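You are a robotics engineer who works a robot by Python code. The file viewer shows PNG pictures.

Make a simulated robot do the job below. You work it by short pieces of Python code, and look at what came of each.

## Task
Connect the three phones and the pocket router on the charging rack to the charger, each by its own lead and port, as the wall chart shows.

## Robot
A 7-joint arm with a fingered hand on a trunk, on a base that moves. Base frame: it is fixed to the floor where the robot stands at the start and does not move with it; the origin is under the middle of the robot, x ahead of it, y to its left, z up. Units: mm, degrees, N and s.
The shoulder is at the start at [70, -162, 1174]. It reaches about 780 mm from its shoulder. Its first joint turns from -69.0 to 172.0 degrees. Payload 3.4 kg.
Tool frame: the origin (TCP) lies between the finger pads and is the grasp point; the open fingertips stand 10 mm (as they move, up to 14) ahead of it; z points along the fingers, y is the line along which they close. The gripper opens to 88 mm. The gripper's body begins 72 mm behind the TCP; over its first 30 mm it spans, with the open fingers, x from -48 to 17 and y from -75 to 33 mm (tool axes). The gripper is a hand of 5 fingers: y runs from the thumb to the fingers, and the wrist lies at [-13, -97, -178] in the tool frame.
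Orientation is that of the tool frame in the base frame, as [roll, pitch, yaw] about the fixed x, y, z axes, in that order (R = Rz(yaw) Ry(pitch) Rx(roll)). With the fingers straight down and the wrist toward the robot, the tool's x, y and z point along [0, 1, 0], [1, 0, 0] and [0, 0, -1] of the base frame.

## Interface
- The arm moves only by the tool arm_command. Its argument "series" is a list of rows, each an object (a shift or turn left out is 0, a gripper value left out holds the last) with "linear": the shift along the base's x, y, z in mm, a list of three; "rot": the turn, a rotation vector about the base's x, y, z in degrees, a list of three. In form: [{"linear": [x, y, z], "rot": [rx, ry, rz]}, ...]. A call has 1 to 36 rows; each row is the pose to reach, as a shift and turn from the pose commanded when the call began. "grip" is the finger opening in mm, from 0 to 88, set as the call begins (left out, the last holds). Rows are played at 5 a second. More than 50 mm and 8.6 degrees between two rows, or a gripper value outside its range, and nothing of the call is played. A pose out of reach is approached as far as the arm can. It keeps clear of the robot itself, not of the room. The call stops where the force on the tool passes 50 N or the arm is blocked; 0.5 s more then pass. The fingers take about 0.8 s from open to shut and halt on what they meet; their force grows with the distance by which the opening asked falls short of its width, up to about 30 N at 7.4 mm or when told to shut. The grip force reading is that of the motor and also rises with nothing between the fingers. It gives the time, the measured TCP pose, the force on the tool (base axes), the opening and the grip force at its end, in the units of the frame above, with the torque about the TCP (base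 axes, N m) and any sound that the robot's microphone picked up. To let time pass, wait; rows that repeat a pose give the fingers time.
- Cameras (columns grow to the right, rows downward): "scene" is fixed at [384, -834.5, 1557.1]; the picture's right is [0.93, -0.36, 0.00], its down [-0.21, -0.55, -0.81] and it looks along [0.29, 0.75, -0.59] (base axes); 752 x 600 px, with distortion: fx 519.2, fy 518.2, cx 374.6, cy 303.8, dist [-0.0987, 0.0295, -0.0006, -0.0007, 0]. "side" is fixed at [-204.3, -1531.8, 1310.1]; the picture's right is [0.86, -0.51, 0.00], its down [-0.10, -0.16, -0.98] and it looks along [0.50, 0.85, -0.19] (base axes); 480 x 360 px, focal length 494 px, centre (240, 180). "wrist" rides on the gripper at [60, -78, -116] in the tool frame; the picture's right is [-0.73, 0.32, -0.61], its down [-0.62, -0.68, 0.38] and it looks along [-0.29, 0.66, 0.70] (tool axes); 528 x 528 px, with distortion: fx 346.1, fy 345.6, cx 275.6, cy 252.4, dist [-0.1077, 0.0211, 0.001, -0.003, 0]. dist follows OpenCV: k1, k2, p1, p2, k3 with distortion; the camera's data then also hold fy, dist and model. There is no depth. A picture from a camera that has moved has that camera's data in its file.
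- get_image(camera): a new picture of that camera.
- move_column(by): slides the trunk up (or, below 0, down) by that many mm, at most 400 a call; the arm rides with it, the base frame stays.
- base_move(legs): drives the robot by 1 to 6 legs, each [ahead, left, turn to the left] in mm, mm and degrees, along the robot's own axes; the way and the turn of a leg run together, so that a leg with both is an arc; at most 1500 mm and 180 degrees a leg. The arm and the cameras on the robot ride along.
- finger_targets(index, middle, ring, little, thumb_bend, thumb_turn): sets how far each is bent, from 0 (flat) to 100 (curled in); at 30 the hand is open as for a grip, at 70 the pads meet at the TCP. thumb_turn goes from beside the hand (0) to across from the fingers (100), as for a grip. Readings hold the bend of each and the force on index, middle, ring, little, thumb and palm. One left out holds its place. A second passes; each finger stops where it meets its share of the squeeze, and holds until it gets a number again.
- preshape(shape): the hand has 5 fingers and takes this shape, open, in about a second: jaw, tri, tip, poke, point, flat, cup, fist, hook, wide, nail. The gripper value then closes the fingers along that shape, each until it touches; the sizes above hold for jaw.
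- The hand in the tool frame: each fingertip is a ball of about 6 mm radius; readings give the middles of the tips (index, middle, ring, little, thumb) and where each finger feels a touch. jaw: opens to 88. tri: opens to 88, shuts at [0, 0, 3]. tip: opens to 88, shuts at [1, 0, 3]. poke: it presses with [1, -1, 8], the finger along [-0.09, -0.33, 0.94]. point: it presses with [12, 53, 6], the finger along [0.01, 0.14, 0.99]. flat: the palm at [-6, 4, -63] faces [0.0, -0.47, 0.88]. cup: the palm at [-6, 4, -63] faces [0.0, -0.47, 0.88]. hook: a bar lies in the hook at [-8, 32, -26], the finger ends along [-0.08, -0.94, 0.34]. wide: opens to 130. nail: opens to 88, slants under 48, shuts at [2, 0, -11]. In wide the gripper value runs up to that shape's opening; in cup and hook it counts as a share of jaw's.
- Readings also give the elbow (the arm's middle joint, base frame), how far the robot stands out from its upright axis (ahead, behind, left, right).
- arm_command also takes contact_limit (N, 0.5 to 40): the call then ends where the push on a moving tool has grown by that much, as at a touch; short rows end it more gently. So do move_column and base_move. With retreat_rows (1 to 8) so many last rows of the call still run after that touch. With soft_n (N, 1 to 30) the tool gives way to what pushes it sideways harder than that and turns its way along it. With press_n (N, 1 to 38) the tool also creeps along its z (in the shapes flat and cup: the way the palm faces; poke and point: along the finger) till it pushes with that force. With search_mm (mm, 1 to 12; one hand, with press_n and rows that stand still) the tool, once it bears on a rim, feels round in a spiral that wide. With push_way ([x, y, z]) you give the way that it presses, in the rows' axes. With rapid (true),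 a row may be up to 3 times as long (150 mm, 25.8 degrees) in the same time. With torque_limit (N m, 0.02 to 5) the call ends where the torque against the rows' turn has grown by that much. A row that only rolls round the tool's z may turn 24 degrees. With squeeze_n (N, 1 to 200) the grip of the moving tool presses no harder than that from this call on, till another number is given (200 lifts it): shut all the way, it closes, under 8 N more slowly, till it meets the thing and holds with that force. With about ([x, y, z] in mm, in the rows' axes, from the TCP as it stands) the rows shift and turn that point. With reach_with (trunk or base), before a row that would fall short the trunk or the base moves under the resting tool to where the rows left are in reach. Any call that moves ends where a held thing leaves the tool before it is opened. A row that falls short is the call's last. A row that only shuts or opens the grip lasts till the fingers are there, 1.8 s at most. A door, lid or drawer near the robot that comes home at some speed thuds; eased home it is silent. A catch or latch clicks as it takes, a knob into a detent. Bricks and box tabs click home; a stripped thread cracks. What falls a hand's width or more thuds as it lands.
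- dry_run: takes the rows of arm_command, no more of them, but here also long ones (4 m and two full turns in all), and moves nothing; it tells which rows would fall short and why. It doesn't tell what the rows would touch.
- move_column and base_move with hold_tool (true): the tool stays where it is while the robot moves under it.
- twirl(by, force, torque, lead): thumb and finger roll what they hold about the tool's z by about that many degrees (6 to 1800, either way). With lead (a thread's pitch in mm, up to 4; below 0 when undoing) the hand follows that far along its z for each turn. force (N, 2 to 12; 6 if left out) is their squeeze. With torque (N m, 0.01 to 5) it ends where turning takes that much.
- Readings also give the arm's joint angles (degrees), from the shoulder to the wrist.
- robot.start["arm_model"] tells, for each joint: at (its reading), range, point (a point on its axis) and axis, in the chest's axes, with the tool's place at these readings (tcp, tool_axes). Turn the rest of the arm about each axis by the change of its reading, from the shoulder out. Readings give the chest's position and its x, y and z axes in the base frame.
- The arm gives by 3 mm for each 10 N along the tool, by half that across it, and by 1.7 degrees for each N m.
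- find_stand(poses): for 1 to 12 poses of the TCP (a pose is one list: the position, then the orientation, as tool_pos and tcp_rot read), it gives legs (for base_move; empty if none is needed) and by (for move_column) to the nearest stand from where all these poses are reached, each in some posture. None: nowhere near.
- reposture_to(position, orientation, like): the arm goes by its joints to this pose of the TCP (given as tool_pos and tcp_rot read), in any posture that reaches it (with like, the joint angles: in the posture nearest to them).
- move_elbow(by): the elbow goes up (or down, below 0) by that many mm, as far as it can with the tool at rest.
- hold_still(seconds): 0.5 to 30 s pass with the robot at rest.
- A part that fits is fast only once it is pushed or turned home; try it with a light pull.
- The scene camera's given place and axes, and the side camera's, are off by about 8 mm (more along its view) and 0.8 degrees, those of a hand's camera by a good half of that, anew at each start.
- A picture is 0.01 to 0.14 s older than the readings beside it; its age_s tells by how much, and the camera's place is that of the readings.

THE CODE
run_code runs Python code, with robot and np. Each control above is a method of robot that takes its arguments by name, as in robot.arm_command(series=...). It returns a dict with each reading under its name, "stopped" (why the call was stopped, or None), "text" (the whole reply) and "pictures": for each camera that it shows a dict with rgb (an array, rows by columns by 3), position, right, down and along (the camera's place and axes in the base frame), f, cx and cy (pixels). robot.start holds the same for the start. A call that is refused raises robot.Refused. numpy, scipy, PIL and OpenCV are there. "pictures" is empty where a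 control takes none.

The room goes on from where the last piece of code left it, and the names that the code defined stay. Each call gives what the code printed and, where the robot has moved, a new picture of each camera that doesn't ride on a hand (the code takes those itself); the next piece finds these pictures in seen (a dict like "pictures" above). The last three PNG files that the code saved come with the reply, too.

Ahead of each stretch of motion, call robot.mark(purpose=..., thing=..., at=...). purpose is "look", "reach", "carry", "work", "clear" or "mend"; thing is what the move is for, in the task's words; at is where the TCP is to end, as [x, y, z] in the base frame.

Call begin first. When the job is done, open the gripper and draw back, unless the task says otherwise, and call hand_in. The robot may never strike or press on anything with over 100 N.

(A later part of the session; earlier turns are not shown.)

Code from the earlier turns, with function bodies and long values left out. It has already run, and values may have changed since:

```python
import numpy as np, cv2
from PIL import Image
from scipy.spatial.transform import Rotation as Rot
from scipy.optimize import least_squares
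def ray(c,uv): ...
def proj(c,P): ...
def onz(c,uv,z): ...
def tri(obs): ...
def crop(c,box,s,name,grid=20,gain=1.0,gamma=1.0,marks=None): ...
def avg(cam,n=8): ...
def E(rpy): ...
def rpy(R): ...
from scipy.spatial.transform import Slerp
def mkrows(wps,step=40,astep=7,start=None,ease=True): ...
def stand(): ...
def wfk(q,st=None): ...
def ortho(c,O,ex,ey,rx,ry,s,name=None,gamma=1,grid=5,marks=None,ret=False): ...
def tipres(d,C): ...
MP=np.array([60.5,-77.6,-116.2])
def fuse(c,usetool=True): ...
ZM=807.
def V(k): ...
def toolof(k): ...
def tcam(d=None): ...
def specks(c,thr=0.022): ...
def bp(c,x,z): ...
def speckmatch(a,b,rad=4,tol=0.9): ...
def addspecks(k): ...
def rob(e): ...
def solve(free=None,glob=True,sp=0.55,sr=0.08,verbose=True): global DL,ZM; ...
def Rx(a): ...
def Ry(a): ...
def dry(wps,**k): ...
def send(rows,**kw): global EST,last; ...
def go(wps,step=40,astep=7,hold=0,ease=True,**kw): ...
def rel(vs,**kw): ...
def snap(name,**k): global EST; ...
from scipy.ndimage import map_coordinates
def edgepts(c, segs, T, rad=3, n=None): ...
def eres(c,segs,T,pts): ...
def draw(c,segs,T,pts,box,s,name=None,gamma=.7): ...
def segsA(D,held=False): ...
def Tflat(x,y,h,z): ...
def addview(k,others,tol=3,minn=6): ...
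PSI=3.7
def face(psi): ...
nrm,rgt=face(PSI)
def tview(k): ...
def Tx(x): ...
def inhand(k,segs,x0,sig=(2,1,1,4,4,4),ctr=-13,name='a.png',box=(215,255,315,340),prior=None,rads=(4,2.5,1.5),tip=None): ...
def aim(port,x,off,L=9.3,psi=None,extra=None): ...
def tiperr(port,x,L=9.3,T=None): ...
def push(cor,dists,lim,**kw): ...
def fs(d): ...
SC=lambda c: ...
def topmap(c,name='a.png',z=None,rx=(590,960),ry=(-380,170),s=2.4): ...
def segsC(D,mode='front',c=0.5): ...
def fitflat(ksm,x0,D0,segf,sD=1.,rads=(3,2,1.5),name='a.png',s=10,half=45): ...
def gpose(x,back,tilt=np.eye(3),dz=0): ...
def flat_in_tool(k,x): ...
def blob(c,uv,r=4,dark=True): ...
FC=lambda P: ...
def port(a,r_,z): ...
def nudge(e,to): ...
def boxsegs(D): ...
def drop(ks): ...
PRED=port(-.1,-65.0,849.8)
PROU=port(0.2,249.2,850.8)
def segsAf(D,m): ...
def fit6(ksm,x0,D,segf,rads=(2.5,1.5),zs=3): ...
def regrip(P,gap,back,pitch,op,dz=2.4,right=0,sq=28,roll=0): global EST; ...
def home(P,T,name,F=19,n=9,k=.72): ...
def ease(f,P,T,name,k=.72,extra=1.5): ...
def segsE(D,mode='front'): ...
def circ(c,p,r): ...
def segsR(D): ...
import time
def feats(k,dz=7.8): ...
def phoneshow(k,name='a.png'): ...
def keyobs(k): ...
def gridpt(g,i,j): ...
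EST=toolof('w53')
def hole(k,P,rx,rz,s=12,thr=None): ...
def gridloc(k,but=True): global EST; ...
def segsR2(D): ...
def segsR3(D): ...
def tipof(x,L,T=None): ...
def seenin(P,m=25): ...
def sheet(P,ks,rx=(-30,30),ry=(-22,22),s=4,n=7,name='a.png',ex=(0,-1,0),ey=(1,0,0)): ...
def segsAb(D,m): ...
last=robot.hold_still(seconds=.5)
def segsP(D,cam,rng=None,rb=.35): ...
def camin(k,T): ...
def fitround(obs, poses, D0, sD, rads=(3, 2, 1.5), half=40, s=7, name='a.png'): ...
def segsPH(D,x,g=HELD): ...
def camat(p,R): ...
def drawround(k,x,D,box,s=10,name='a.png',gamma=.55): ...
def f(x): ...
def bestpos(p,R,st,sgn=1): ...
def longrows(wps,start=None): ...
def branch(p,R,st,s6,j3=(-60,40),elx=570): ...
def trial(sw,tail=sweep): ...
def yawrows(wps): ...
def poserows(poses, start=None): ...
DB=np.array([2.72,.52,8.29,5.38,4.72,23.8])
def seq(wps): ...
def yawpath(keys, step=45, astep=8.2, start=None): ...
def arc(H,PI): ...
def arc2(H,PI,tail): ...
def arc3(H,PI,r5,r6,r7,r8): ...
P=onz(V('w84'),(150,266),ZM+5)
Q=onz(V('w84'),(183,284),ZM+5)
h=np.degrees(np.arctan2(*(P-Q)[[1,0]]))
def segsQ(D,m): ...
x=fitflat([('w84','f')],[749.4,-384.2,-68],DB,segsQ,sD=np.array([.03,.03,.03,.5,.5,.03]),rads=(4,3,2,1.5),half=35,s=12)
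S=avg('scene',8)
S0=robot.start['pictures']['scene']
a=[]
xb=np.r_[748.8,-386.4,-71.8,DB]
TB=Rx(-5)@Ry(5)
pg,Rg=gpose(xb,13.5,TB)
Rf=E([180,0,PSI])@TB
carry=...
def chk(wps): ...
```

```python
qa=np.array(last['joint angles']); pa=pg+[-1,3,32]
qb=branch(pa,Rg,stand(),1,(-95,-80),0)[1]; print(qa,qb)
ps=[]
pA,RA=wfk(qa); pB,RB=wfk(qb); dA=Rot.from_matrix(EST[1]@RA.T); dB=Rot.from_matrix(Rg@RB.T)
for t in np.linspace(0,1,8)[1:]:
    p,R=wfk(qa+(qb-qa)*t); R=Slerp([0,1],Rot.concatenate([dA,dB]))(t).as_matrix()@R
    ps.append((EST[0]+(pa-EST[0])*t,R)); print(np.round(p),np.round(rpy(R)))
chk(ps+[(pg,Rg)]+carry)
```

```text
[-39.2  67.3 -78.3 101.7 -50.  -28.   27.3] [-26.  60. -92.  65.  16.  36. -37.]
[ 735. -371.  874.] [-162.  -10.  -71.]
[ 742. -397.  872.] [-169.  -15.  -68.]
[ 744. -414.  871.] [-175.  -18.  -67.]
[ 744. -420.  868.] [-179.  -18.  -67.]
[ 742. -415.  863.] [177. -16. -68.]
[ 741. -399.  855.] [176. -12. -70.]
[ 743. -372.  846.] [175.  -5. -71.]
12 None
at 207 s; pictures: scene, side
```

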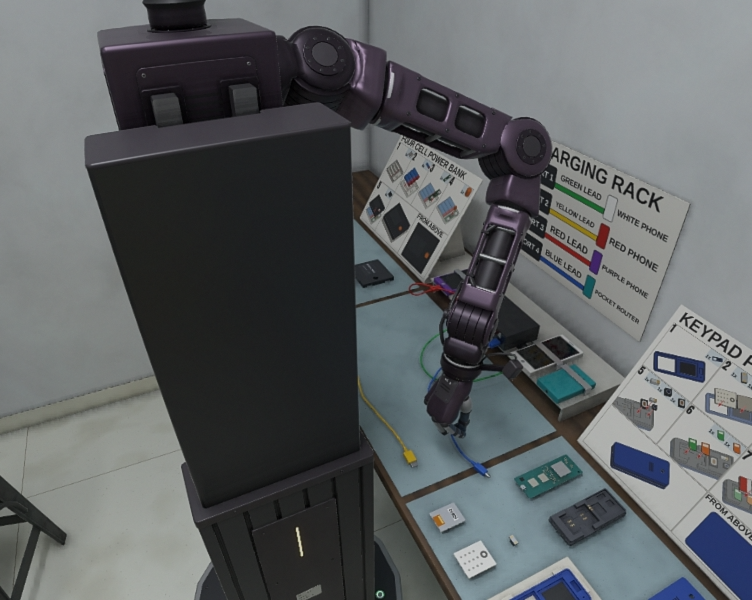

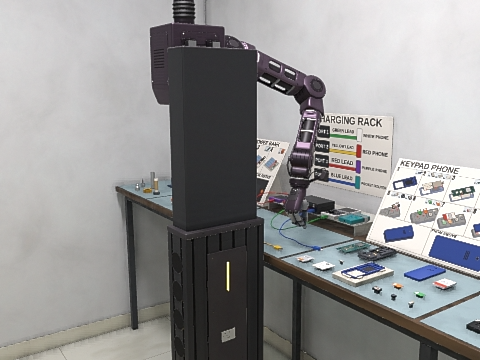

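```python
robot.mark(purpose='mend',thing='blue lead, round plug: pick it up again',at=[float(v) for v in pg])
go(ps+[(pg+[0,0,5],Rg)],step=12,astep=7,hold=1,grip=22)
time.sleep(.3); snap('w85')
x=fitround([('w85',0,{'near':(2,10),'rear':False})],[xb[:3]],DB,np.array([.03,.03,.03,.4,.4,.03]),rads=(3,2.5,1.5),half=45,s=10)
print(flat_in_tool('w85',x),last['fingertips']); pg,Rg=gpose(x,13.5,TB); print(pg,rpy(Rg),'now',EST[0],rpy(EST[1]))
print(chk([(pg,Rg)]+carry)); crop(V('w85'),(150,200,380,430),4,'b.png',gamma=.7)
```

```text
stopped: None | time: 209.6 | tool_pos: [742.7, -374.9, 815.6] | tcp_rot: [175.2, -5.1, -71.4] | ft_force: [-0.2, -0.1, -0.2] | torque: [0.03, 0.02, 0.05] | gripper_width: 21.0 | finger_force: 0.0 | joint angles: [-35.6, 51.9, -68.7, 52.9, -10.3, 40.3, -20.9]
speck links {'w8': 6, 'w16': 15, 'w17': 16, 'w45': 43, 'w46': 33, 'w47': 35, 'w48': 36, 'w49': 37, 'w50': 40, 'w66': 16, 'w67': 16, 'w71': 6, 'w72': 6, 'w75': 6, 'w79': 10, 'w84': 54}
w85 [0.4  0.32 0.71 0.04 0.12 0.01] +- [0.04 0.03 0.05] tool [ 743.48 -374.04  815.44] [175.    -4.99 -71.35]
round fit [ 748.85 -386.76  -71.11] [ 2.68  0.52  8.29  5.55  4.65 23.8 ] 0.12
[13.05 -1.79  8.73  5.04 -4.95 -0.67] [[8.1, 17.0, 2.6], [-7.1, 17.8, 2.3], [-20.8, -5.3, -47.2], [-31.1, -6.6, -52.0], [0.2, -17.9, 2.8]]
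[ 744.48 -373.99  812.6 ] [174.98  -4.98 -70.67] now [ 743.48 -374.04  815.44] [175.    -4.99 -71.35]
8 None
True
at 210 s; pictures: scene, side, a.png, b.png
```

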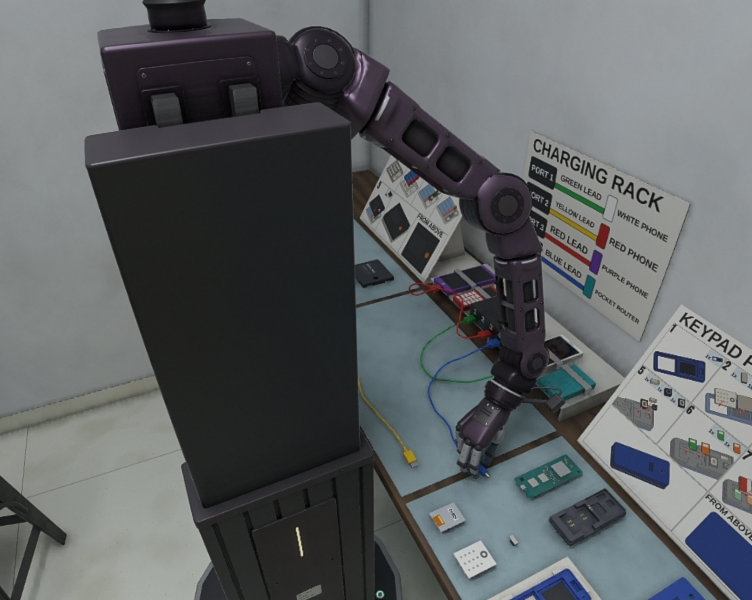

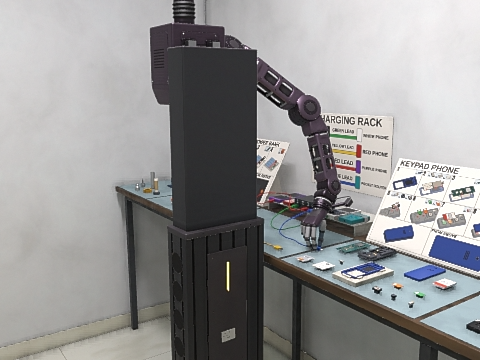

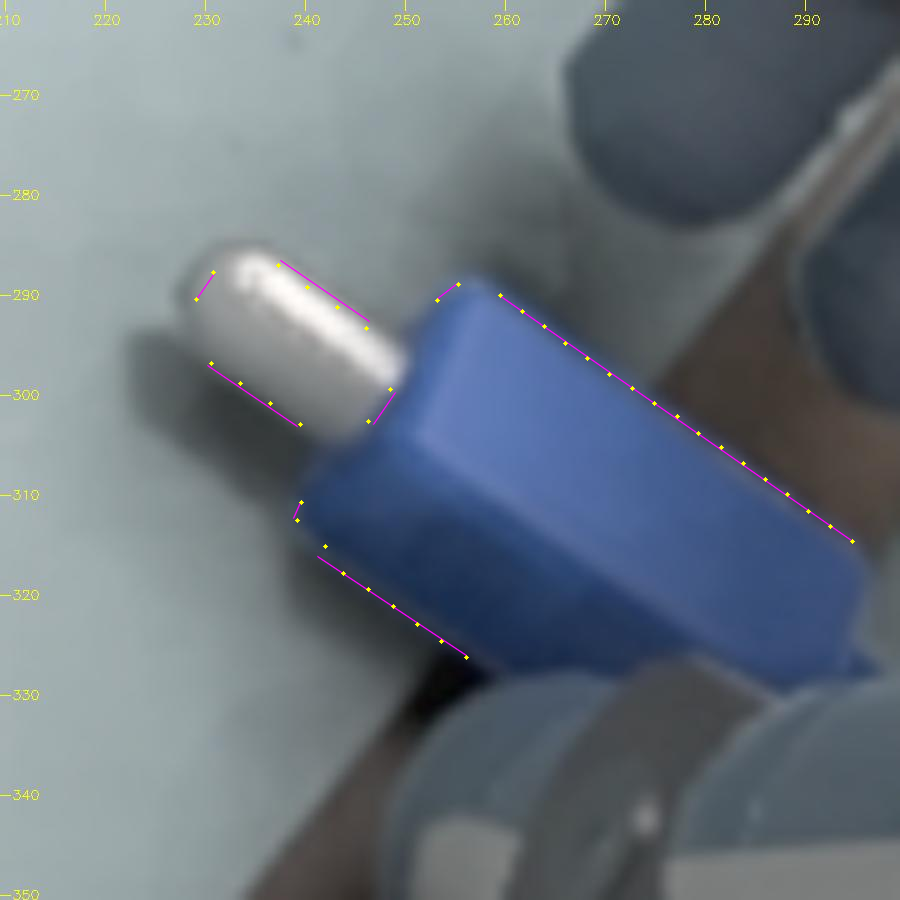

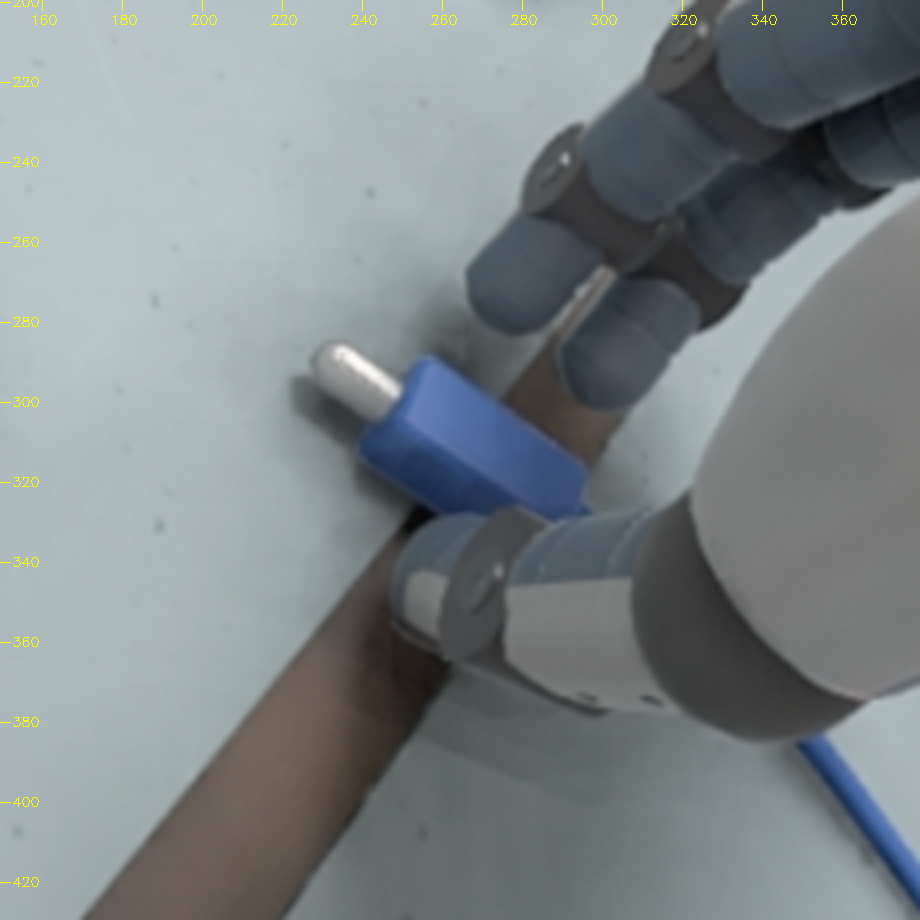

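```python
xb=np.r_[x[:3],DB]; z0=EST[0][2]
send([{'linear':[.5,.1,z-z0],'rot':[0,0,.4]} for z in (813.2,811.8,810.9,810.3,810.3,810.3,810.3,810.3)],grip=0,squeeze_n=20)
print(last['fingertips'],last['finger forces'],last.get('touch'))
time.sleep(.3); snap('w86')
pri=flat_in_tool('w86',xb); print(pri)
xh=inhand('w86',segsPH(DB,pri),pri,tip=DB[2],rads=(3,2,1.5),sig=(2,2,.5,4,4,4))
```

```text
stopped: None | time: 211.5 | tool_pos: [744.3, -377.9, 811.5] | tcp_rot: [175.1, -5.3, -71.3] | ft_force: [0.5, -3.8, 0.6] | torque: [-0.06, 0.02, 0.1] | gripper_width: 5.0 | finger_force: 19.8 | joint angles: [-34.8, 50.9, -69.2, 50.7, -10.9, 41.2, -20.5]
    mean force : [0.25, -2.71, 1.17]
    touch : [[5.9, 6.5, 3.4], [-13.1, 6.0, 5.3], None, None, [0.2, -3.8, 2.6]]
[[7.1, 10.0, 4.3], [-12.7, 8.4, 3.0], [-21.3, -5.2, -53.5], [-30.3, -6.2, -57.5], [-0.4, -6.8, 2.1]] [10.7, 16.5, 0.0, 0.0, 18.8, 0.1] [[5.9, 6.5, 3.4], [-13.1, 6.0, 5.3], None, None, [0.2, -3.8, 2.6]]
speck links {'w16': 15, 'w17': 17, 'w19': 7, 'w45': 42, 'w46': 33, 'w47': 35, 'w48': 36, 'w49': 37, 'w50': 39, 'w66': 16, 'w67': 16, 'w79': 11, 'w84': 55, 'w85': 76}
w86 [0.32 1.12 0.18 0.07 0.12 0.1 ] +- [0.04 0.03 0.04] tool [ 744.85 -375.7   811.47] [174.94  -5.2  -71.13]
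[11.39 -0.62  4.66  5.08 -5.18 -0.48]
w86 in hand [13.85 -2.35  3.04  5.56  0.92 -0.94] +- [0.23 0.4  0.57 2.77 1.75 1.42] res 0.23 centre [ 0.85 -2.14  3.25] tip [22.13 -2.49  2.91]
at 212 s; pictures: scene, side, a.png
```

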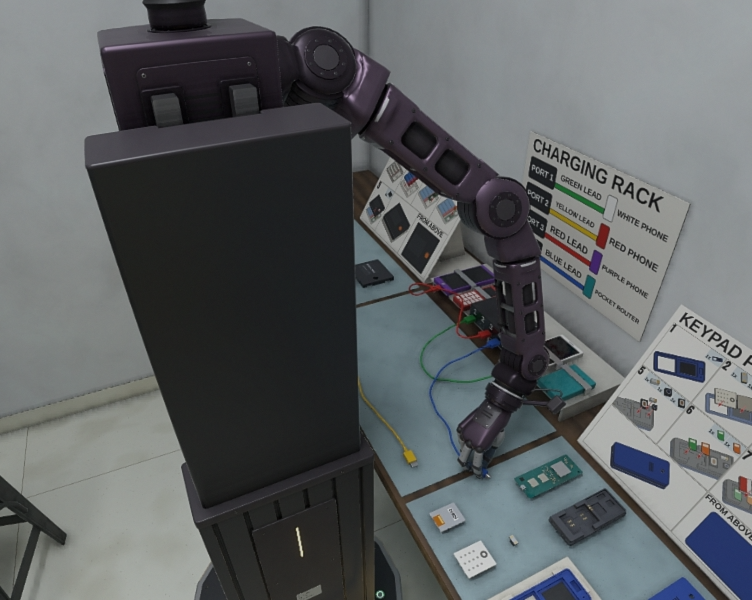

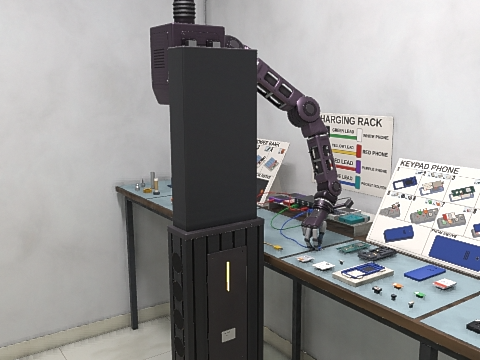

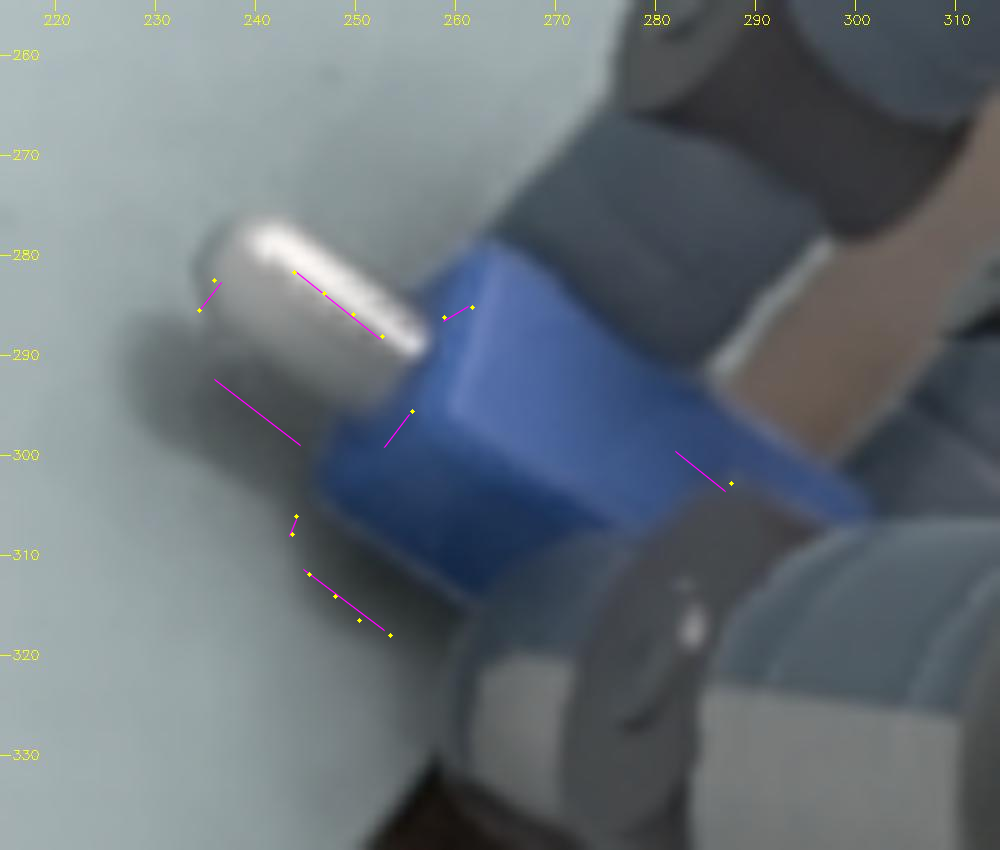

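```python
robot.mark(purpose='carry',thing='blue lead, round plug to pocket router',at=[float(v) for v in PROU-13*nrm+[0,0,4]])
rel([[0,0,3],[0,0,6],[0,0,9],[0,0,9]])
print(last['fingertips'],last['finger forces'],last.get('touch'))
time.sleep(.3); snap('w87')
pri=np.array([11.6,1.5,4.2,5,-4,0])
xh=inhand('w87',segsPH(DB,pri,{'near':(1.5,6),'far':(12,19),'rear':False}),pri,tip=DB[2],rads=(2.5,2,1.5),sig=(2,.5,2,4,4,4))
```

```text
stopped: None | time: 212.7 | tool_pos: [743.3, -374.7, 820.4] | tcp_rot: [175.1, -5.1, -71.5] | ft_force: [-0.5, -0.3, -0.3] | torque: [-0.01, -0.01, -0.03] | gripper_width: 3.7 | finger_force: 14.0 | joint angles: [-36.2, 53.2, -68.5, 55.1, -10.2, 39.3, -20.8]
    touch : [[7.9, 6.0, 2.9], [-6.7, 6.6, 5.0], None, None, [3.2, -3.5, 3.3]]
[[7.9, 8.5, 4.4], [-8.9, 8.8, 3.0], [-20.9, -4.0, -55.4], [-31.1, -4.2, -59.7], [2.1, -8.6, 2.3]] [7.9, 8.4, 0.0, 0.0, 14.5, 0.0] [[7.9, 6.0, 2.9], [-6.7, 6.6, 5.0], None, None, [3.2, -3.5, 3.3]]
speck links {'w8': 7, 'w16': 16, 'w17': 17, 'w37': 7, 'w38': 6, 'w45': 43, 'w46': 34, 'w47': 36, 'w48': 40, 'w49': 39, 'w50': 41, 'w66': 24, 'w67': 24, 'w69': 6, 'w70': 6, 'w71': 8, 'w72': 8, 'w73': 6, 'w75': 7, 'w79': 9, 'w84': 68, 'w85': 89, 'w86': 91}
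w87 [ 0.56  1.27 -0.57  0.07  0.08  0.14] +- [0.04 0.03 0.04] tool [ 743.89 -372.38  819.99] [175.03  -5.03 -71.34]
w87 in hand [11.29  1.33  4.21  7.82 -5.67 -0.34] +- [0.29 0.58 0.83 3.76 2.95 2.11] res 0.38 centre [-1.65  1.41  2.93] tip [19.54  1.28  5.03]
at 213 s; pictures: scene, side, a.png
```

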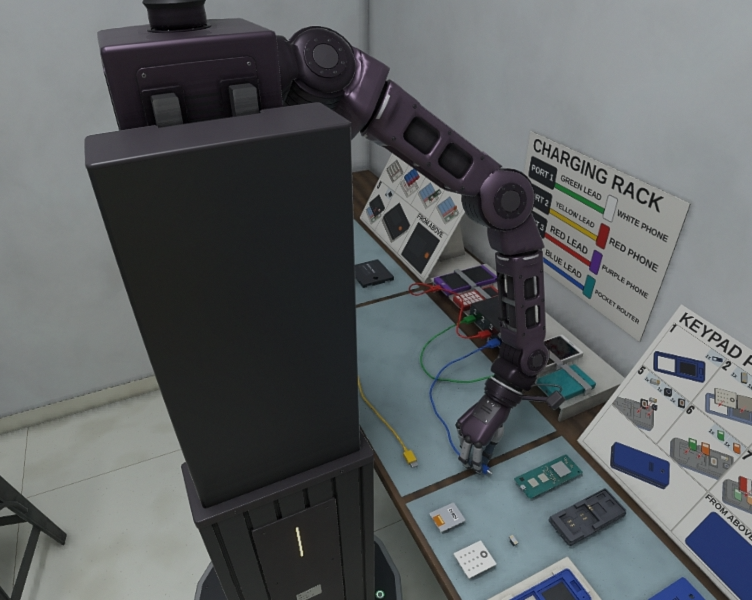

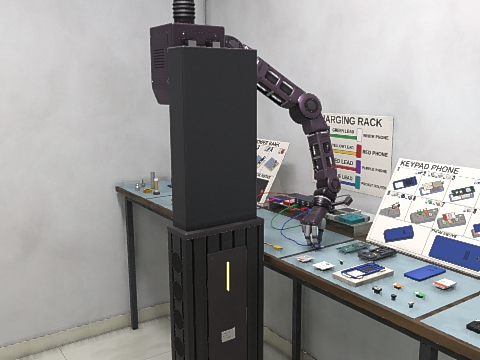

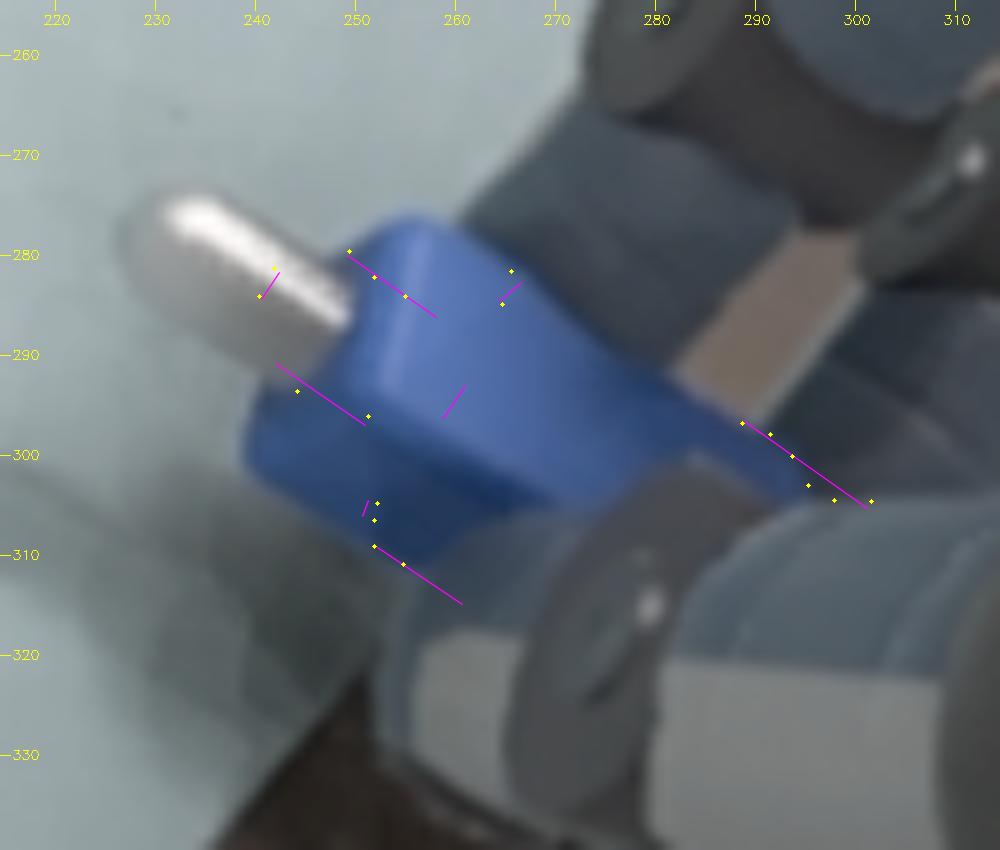

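```python
pri=np.array([16.3,1.2,4.2,5,-4,0]); HELD2={'near':(1.5,7.5),'far':(15,18.5),'rear':False}
def segsPH2(D,x): return segsPH(D,x,HELD2)+[((-1.5,D[3]-.35,-D[4]+.35),(-3.5,D[3]-.35,-D[4]+.35))]
xh=inhand('w87',segsPH2(DB,pri),pri,tip=DB[2],rads=(2.5,2,1.5),sig=(2,.5,2,4,4,4))
def ring(k,P,R0,s=16):
    # centre of the dark hole's rim from radial gradient
    a=ortho(V(k),P,rgt,[0,0,1],(-7,7),(-7,7),s,ret=True).astype(np.float32); g=cv2.GaussianBlur(a[...,1]*.5+a[...,2]*.5,(0,0),1.5)
    c=np.zeros(2); th=np.linspace(0,2*np.pi,48,endpoint=False); D_=np.c_[np.cos(th),np.sin(th)]; rr=np.arange(R0*.6,R0*1.9,.05)
    for it in range(4):
        q=c+rr[None,:,None]*D_[:,None,:]; pr=map_coordinates(g,[(7-q[...,1])*s,(q[...,0]+7)*s],order=1)
        pk=rr[pr.argmax(1)] if ring.mode=='peak' else rr[np.gradient(pr,axis=1).argmax(1)]
        A=np.c_[D_,np.ones(48),np.cos(2*th),np.sin(2*th)]; sol=least_squares(lambda z:A@z-pk,[0,0,R0,0,0],loss='soft_l1',f_scale=.1).x; c=c+sol[:2]
    print(k,ring.mode,'centre',c,'r',round(sol[2],2)); return proj(V(k),P+c[0]*rgt+[0,0,c[1]])
ring.mode='edge'
ks=['w8','w32','w65','w76','w80','w81']
ob=[(V(k),ring(k,PRED,2.0)) for k in ks]; P,res=tri(ob); print(FC(P),res,FC(PRED))
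sheet(PRED,ks,rx=(-8,8),ry=(-7,10),s=16,n=6,ex=rgt,ey=(0,0,1),name='b.png')
ob=[(V(k),ring(k,PROU,3.0)) for k in ('w79',)]
ims=[ortho(V(k),PRED+[0,0,7],rgt,nrm,(-25,25),(-6,8),14,gamma=.7) for k in ('w12','w29','w52','w63')]
Image.fromarray(np.vstack([np.hstack(ims[:2]),np.hstack(ims[2:])])).save('c.png'); print([FC(V(k)['position']) for k in ('w12','w29','w52','w63')])
```

```text
w87 in hand [17.21  0.55  5.1  -0.55 -4.05 -4.56] +- [0.25 0.44 0.64 2.48 1.45 1.02] res 0.28 centre [4.28 1.58 4.18] tip [25.45 -0.1   5.68]
w8 edge centre [-0.05  0.02] r 2.02
w32 edge centre [ 0.22 -0.01] r 1.58
w65 edge centre [-1.37 -0.96] r 2.02
w76 edge centre [0.15 0.41] r 1.58
w80 edge centre [0.33 0.52] r 1.71
w81 edge centre [0.08 0.48] r 1.6
[ -0.83 -65.33 850.52] [0.0, 0.0, 0.1, 0.0, 0.1, 0.0] [ -0.1 -65.  849.8]
w79 edge centre [-0.51 -0.38] r 2.88
[array([ 37.03, -86.33, 966.04]), array([ 17.93, -79.06, 975.94]), array([ 20.14, -40.95, 948.79]), array([ 28.51, -45.07, 952.88])]
at 213 s; pictures: a.png, b.png, c.png
```

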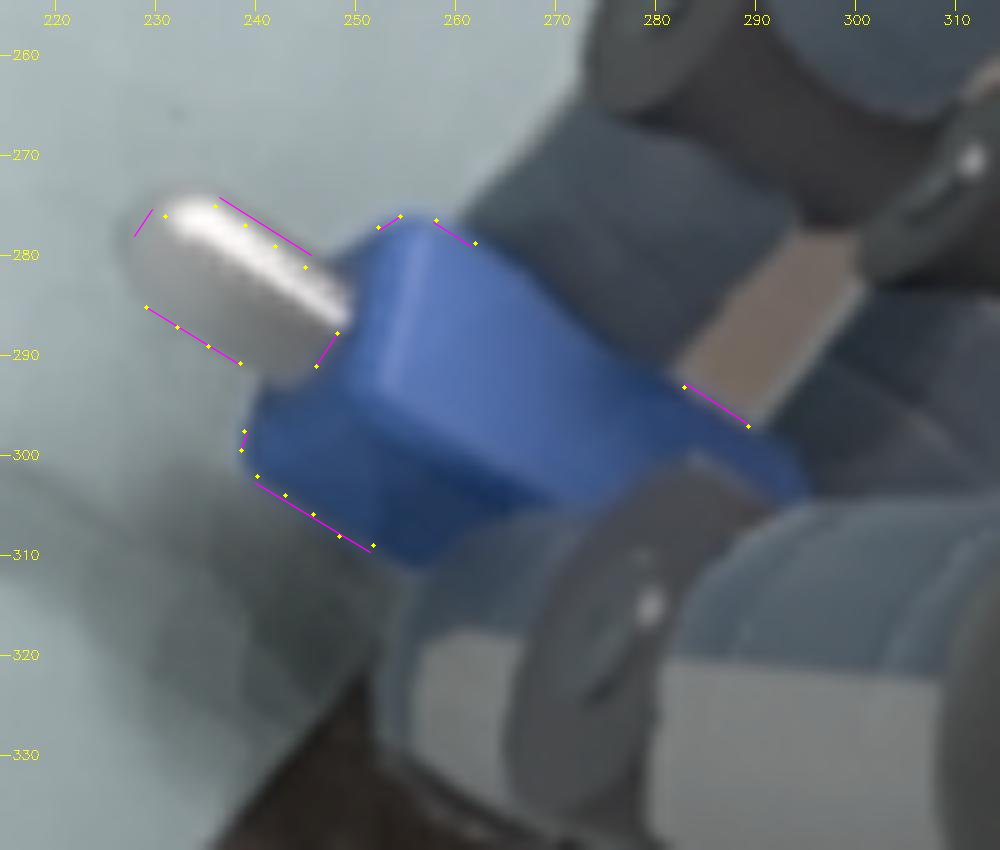

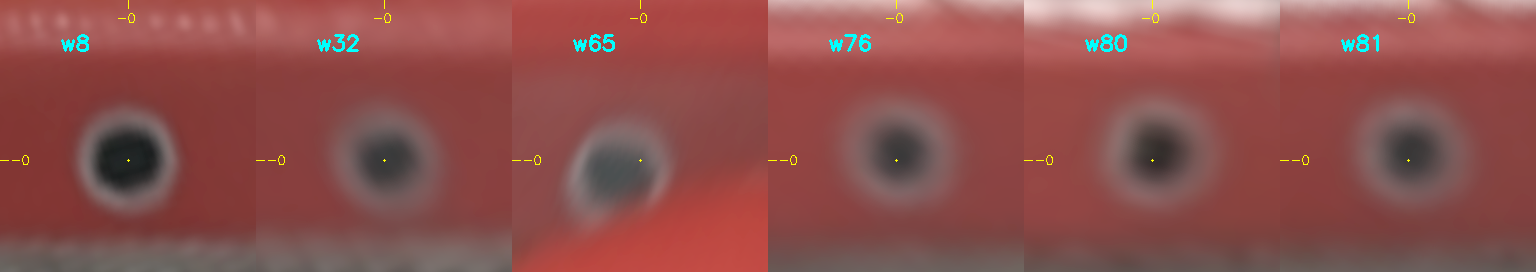

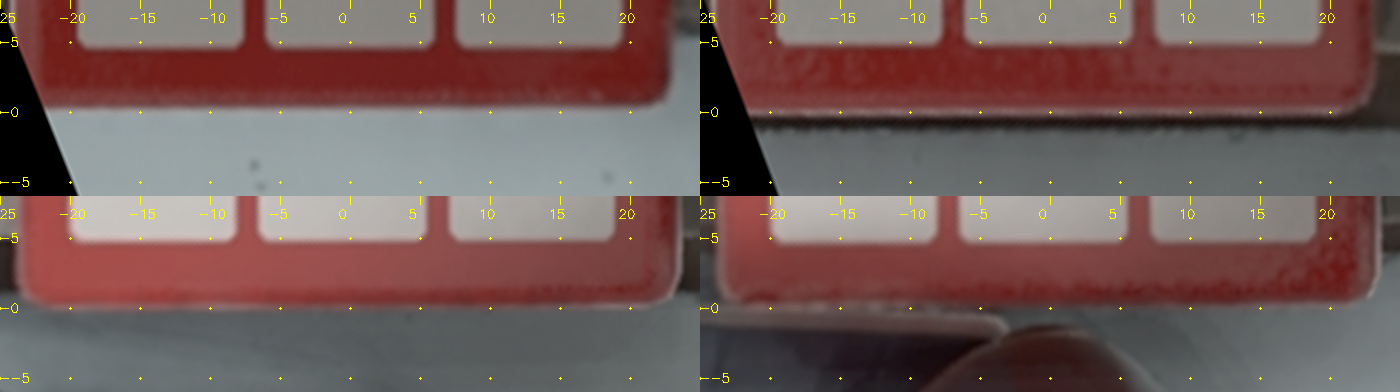

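```python
PRED=port(-.83,-65.33,850.52)
uv=ring('w79',PROU,3.0); o,d=ray(V('w79'),uv); 
def onahead(o,d,a): t=(a-FC(o)[0])/(d@nrm); return o+t*d
RAYROU=(o,d); PROU=onahead(o,d,-.55); print(FC(PROU))
def aimround(P,x,off,L,roll=-5):
    ph,Rh=Tx(x); R=E([180,0,PSI])@Rx(roll); a=R@Rh[:,0]; v=np.cross(a,nrm)
    R=Rot.from_rotvec(v/max(np.linalg.norm(v),1e-9)*np.arcsin(np.linalg.norm(v))).as_matrix()@R
    return P-off*nrm-R@(ph+Rh@[L,0,0]),R
pt,Rt=aimround(PROU,xh,12,DB[2]); print(pt,rpy(Rt))
p0,R0=EST
wps=[(p0+[6,2,16],R0),([795,-356,852],E([180,0,-44])@TB),([850,-312,857],E([180,0,-10])@TB),(pt+[0,0,.7],Rt)]
if 'every row is in reach' in dry(wps,step=35)['text']:
    go(wps,step=35,hold=1)
    print(last['fingertips'],last['finger forces'],last.get('touch'))
    snap('w88')
    x=inhand('w88',segsPH2(DB,xh),xh,tip=DB[2],rads=(2.5,2,1.5),sig=(2,.5,2,4,4,4)); tiperr(PROU,x,DB[2])
    crop(V('w88'),(0,0,528,528),2,'b.png',gamma=.7)
```

```text
w79 edge centre [-0.51 -0.38] r 2.88
[ -0.55 247.77 851.19]
[ 891.35 -294.49  854.88] [175.16  -4.43  -0.49]
12 rows: every row is in reach
stopped: None | time: 216.4 | tool_pos: [892.1, -296.8, 855.8] | tcp_rot: [175.3, -4.4, -0.2] | ft_force: [0.6, 0.0, -0.2] | torque: [0.0, 0.0, 0.0] | gripper_width: 3.8 | finger_force: 13.8 | joint angles: [9.2, 69.1, -120.8, 74.4, -85.7, 21.6, 13.8]
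    touch : [[8.0, 6.1, 3.1], [-7.0, 6.8, 3.6], None, None, [3.8, -4.3, 3.1]]
[[8.0, 8.9, 3.2], [-9.0, 7.5, 2.4], [-20.9, -4.0, -55.4], [-31.1, -4.2, -59.7], [2.1, -8.6, 2.3]] [7.9, 8.0, 0.0, 0.0, 13.8, 0.0] [[8.0, 6.1, 3.1], [-7.0, 6.8, 3.6], None, None, [3.8, -4.3, 3.1]]
speck links {'w16': 18, 'w17': 12, 'w19': 15, 'w20': 6, 'w37': 13, 'w38': 10, 'w44': 9, 'w45': 12, 'w46': 7, 'w47': 7, 'w48': 7, 'w49': 7, 'w50': 7, 'w66': 6, 'w67': 6, 'w79': 21, 'w84': 6, 'w85': 11, 'w86': 11, 'w87': 11}
w88 [-0.25  0.37  0.16  0.05 -0.04 -0.01] +- [0.06 0.11 0.11] tool [ 891.79 -294.73  855.6 ] [175.41  -4.46  -0.22]
w88 in hand [17.43  0.63  4.64 -1.81 -1.79 -4.63] +- [0.23 0.42 0.59 2.08 1.4  1.  ] res 0.07 centre [4.48 1.68 4.23] tip [25.69 -0.03  4.9 ]
tip: ahead -11.39 right 0.14 up 1.54 plug rpy vs port [-6.73  2.29 -0.55]
at 217 s; pictures: scene, side, a.png, b.png
```

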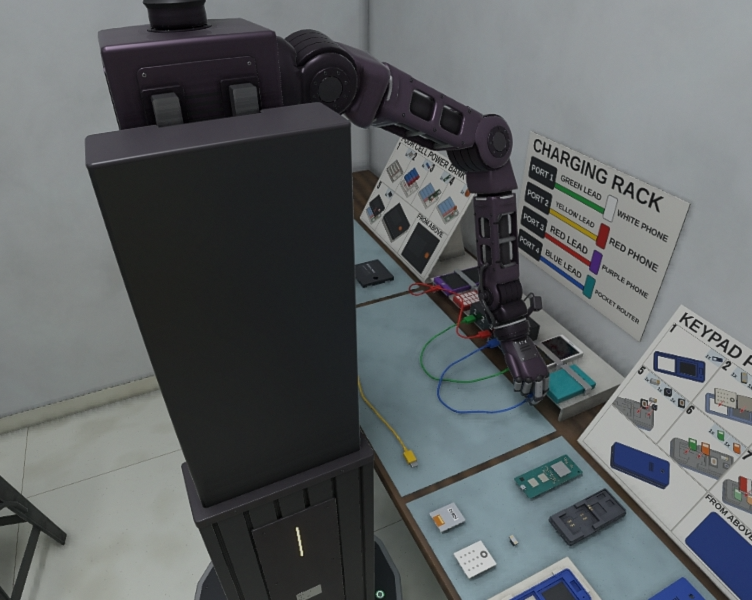

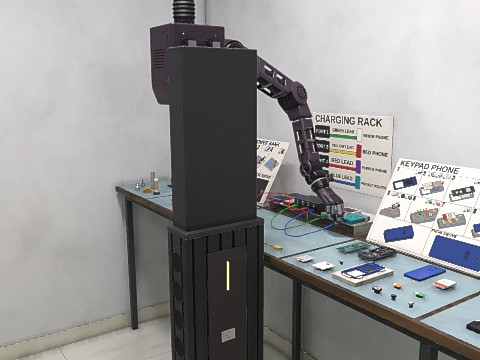

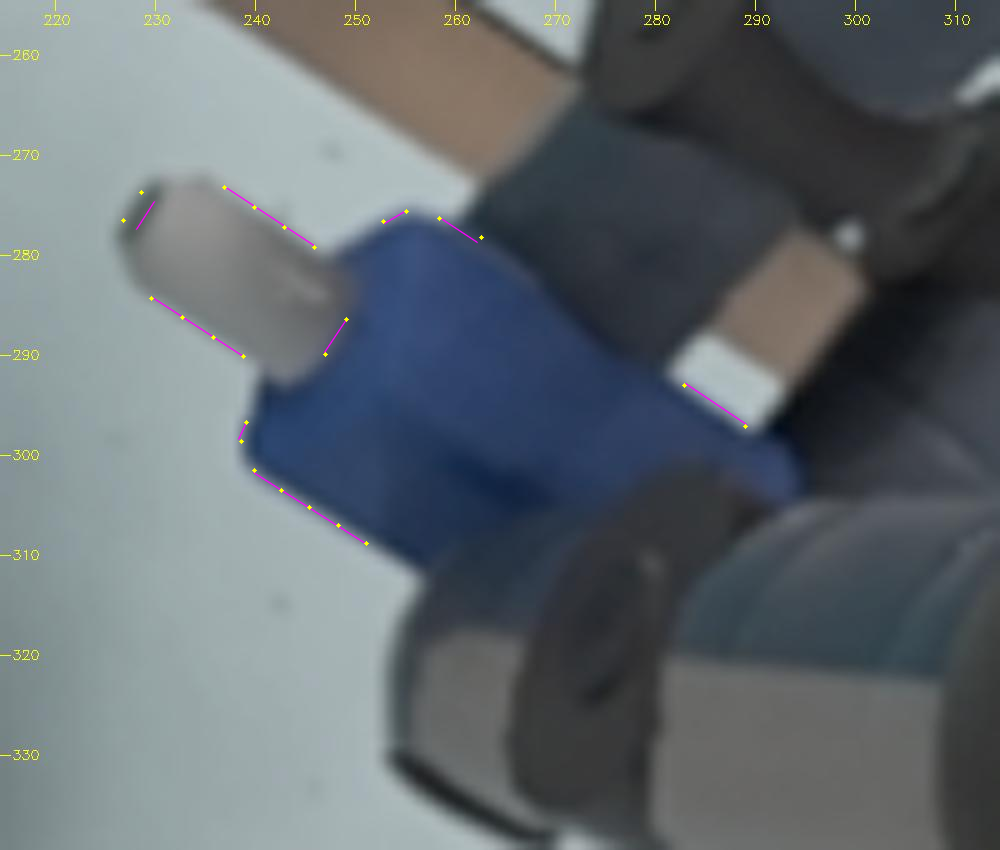

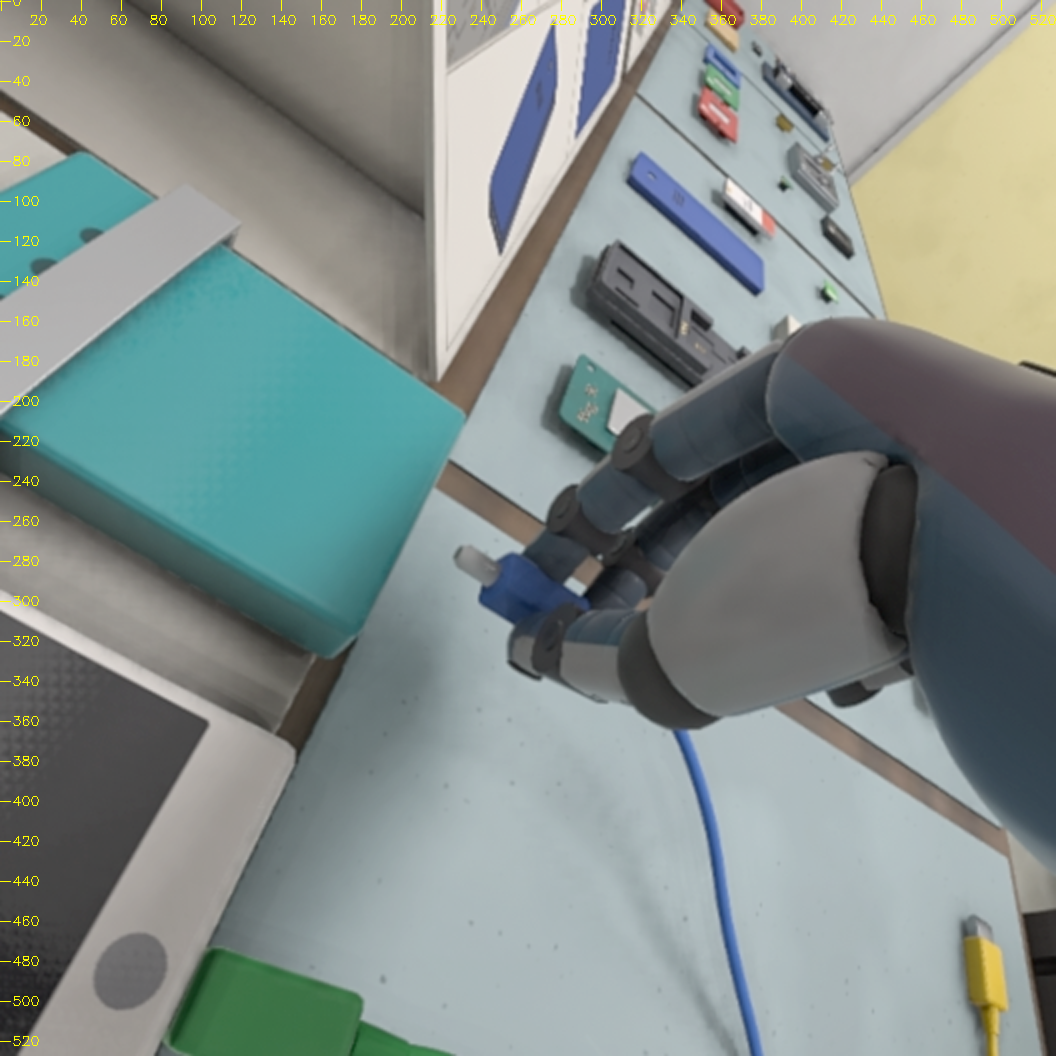

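```python
xh=x.copy()
a=ortho(V('w88'),port(0,247.77,PROU[2]+7.5),rgt,nrm,(-40,40),(-40,30),10,name='a.png',gamma=.8,grid=5)
crop(V('w88'),(200,215,330,345),7,'b.png',gamma=.8,marks=proj(V('w88'),PROU))
```

```text
(c, O, ex, ey, rx, ry, s, name=None, gamma=1, grid=5, marks=None, ret=False)
at 217 s; pictures: a.png, b.png
```

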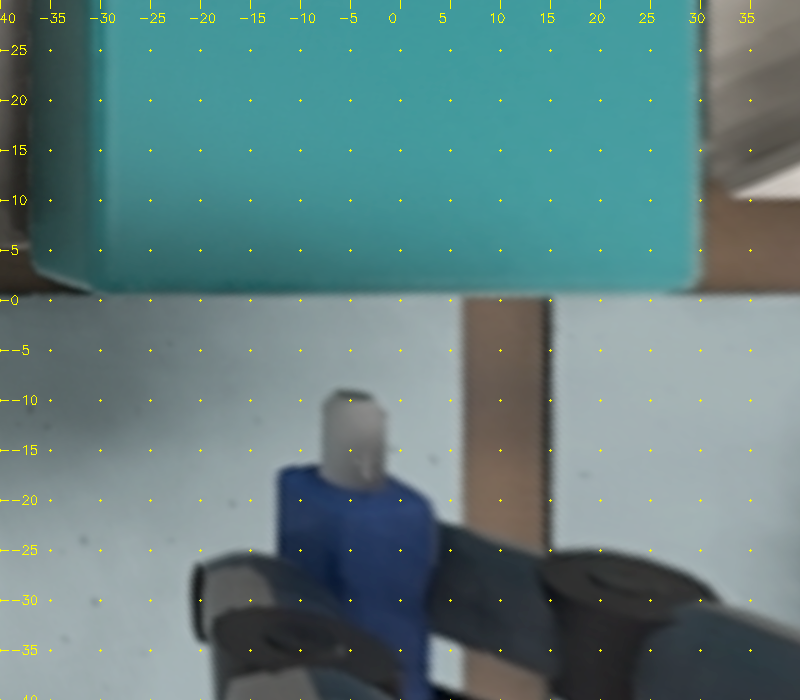

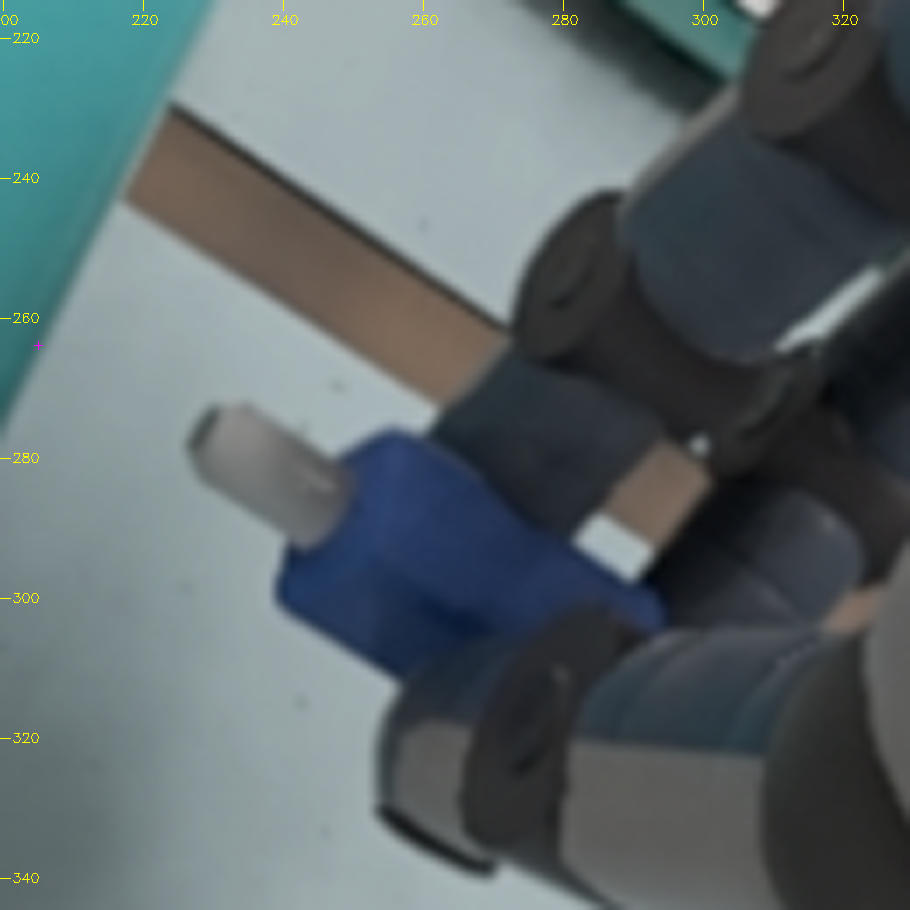

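```python
PROU=onahead(*RAYROU,0.35-0.75); print(FC(PROU))
print({k:last[k] for k in last if 'touch' in k or 'finger' in k})
def shiftview(x,cy,ctr=-13):
    T=Tx(x); c=T[0]+T[1]@[ctr,0,0]; d=c-MP; t=(cy-c[1])/d[1]; y=np.array(x,float); y[:3]=MP+(T[0]-MP)*(1+t); return y
xs=shiftview(xh,1.25); print(xs); tiperr(PROU,xs,DB[2])
tg=aimround(PROU,xs,2.5,DB[2],roll=-5); print(tg[0],rpy(tg[1]))
robot.mark(purpose='carry',thing='blue lead round plug to the pocket router',at=[float(v) for v in tg[0]])
go([tg],step=4,astep=2,hold=1)
snap('w89',n=8)
x=inhand('w89',segsPH2(DB,xs),xs,tip=DB[2],rads=(2.5,2,1.5),sig=(2,.3,2,4,4,4))
tiperr(PROU,x,DB[2]); tiperr(PROU,shiftview(x,1.25),DB[2])
a=ortho(V('w89'),PROU+[0,0,7.5],rgt,nrm,(-40,40),(-40,30),10,name='b.png',gamma=.8,grid=5)
```

```text
[ -0.4  247.95 851.04]
{'finger_force': 13.8, 'finger forces': [7.9, 8.0, 0.0, 0.0, 13.8, 0.0], 'fingertips': [[8.0, 8.9, 3.2], [-9.0, 7.5, 2.4], [-20.9, -4.0, -55.4], [-31.1, -4.2, -59.7], [2.1, -8.6, 2.3]], 'touch': [[8.0, 6.1, 3.1], [-7.0, 6.8, 3.6], None, None, [3.8, -4.3, 3.1]]}
[17.67  0.21  3.98 -1.81 -1.79 -4.63]
tip: ahead -11.32 right -0.50 up 2.33 plug rpy vs port [-6.73  2.29 -0.55]
[ 900.74 -294.4   854.31] [175.09  -2.19  -0.76]
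stopped: None | time: 217.6 | tool_pos: [901.1, -296.3, 853.7] | tcp_rot: [174.9, -2.5, -0.7] | ft_force: [-0.1, -0.4, -0.5] | torque: [0.01, -0.01, -0.02] | gripper_width: 3.8 | finger_force: 14.0 | joint angles: [5.7, 69.1, -116.1, 70.3, -74.2, 23.5, -0.5]
    touch : [[8.4, 5.5, 3.7], [-7.1, 6.5, 3.6], None, None, [2.5, -4.2, 3.0]]
speck links {'w16': 8, 'w19': 10, 'w20': 6, 'w37': 12, 'w38': 11, 'w44': 7, 'w45': 11, 'w46': 7, 'w47': 7, 'w48': 7, 'w49': 7, 'w50': 7, 'w66': 10, 'w67': 10, 'w79': 18, 'w84': 7, 'w85': 10, 'w86': 10, 'w87': 10, 'w88': 36}
w89 [-0.88  0.34  0.44 -0.01 -0.01  0.02] +- [0.06 0.11 0.13] tool [ 900.07 -294.72  854.53] [174.95  -2.45  -0.72]
w89 in hand [17.67  0.27  4.06 -2.28 -1.59 -4.64] +- [0.19 0.33 0.47 1.95 1.39 1.  ] res 0.11 centre [4.72 1.32 3.7 ] tip [25.93 -0.4   4.29]
tip: ahead -3.17 right 0.34 up 0.29 plug rpy vs port [-7.51  0.45 -0.06]
tip: ahead -3.13 right 0.26 up 0.40 plug rpy vs port [-7.51  0.45 -0.06]
at 218 s; pictures: scene, side, a.png, b.png
```

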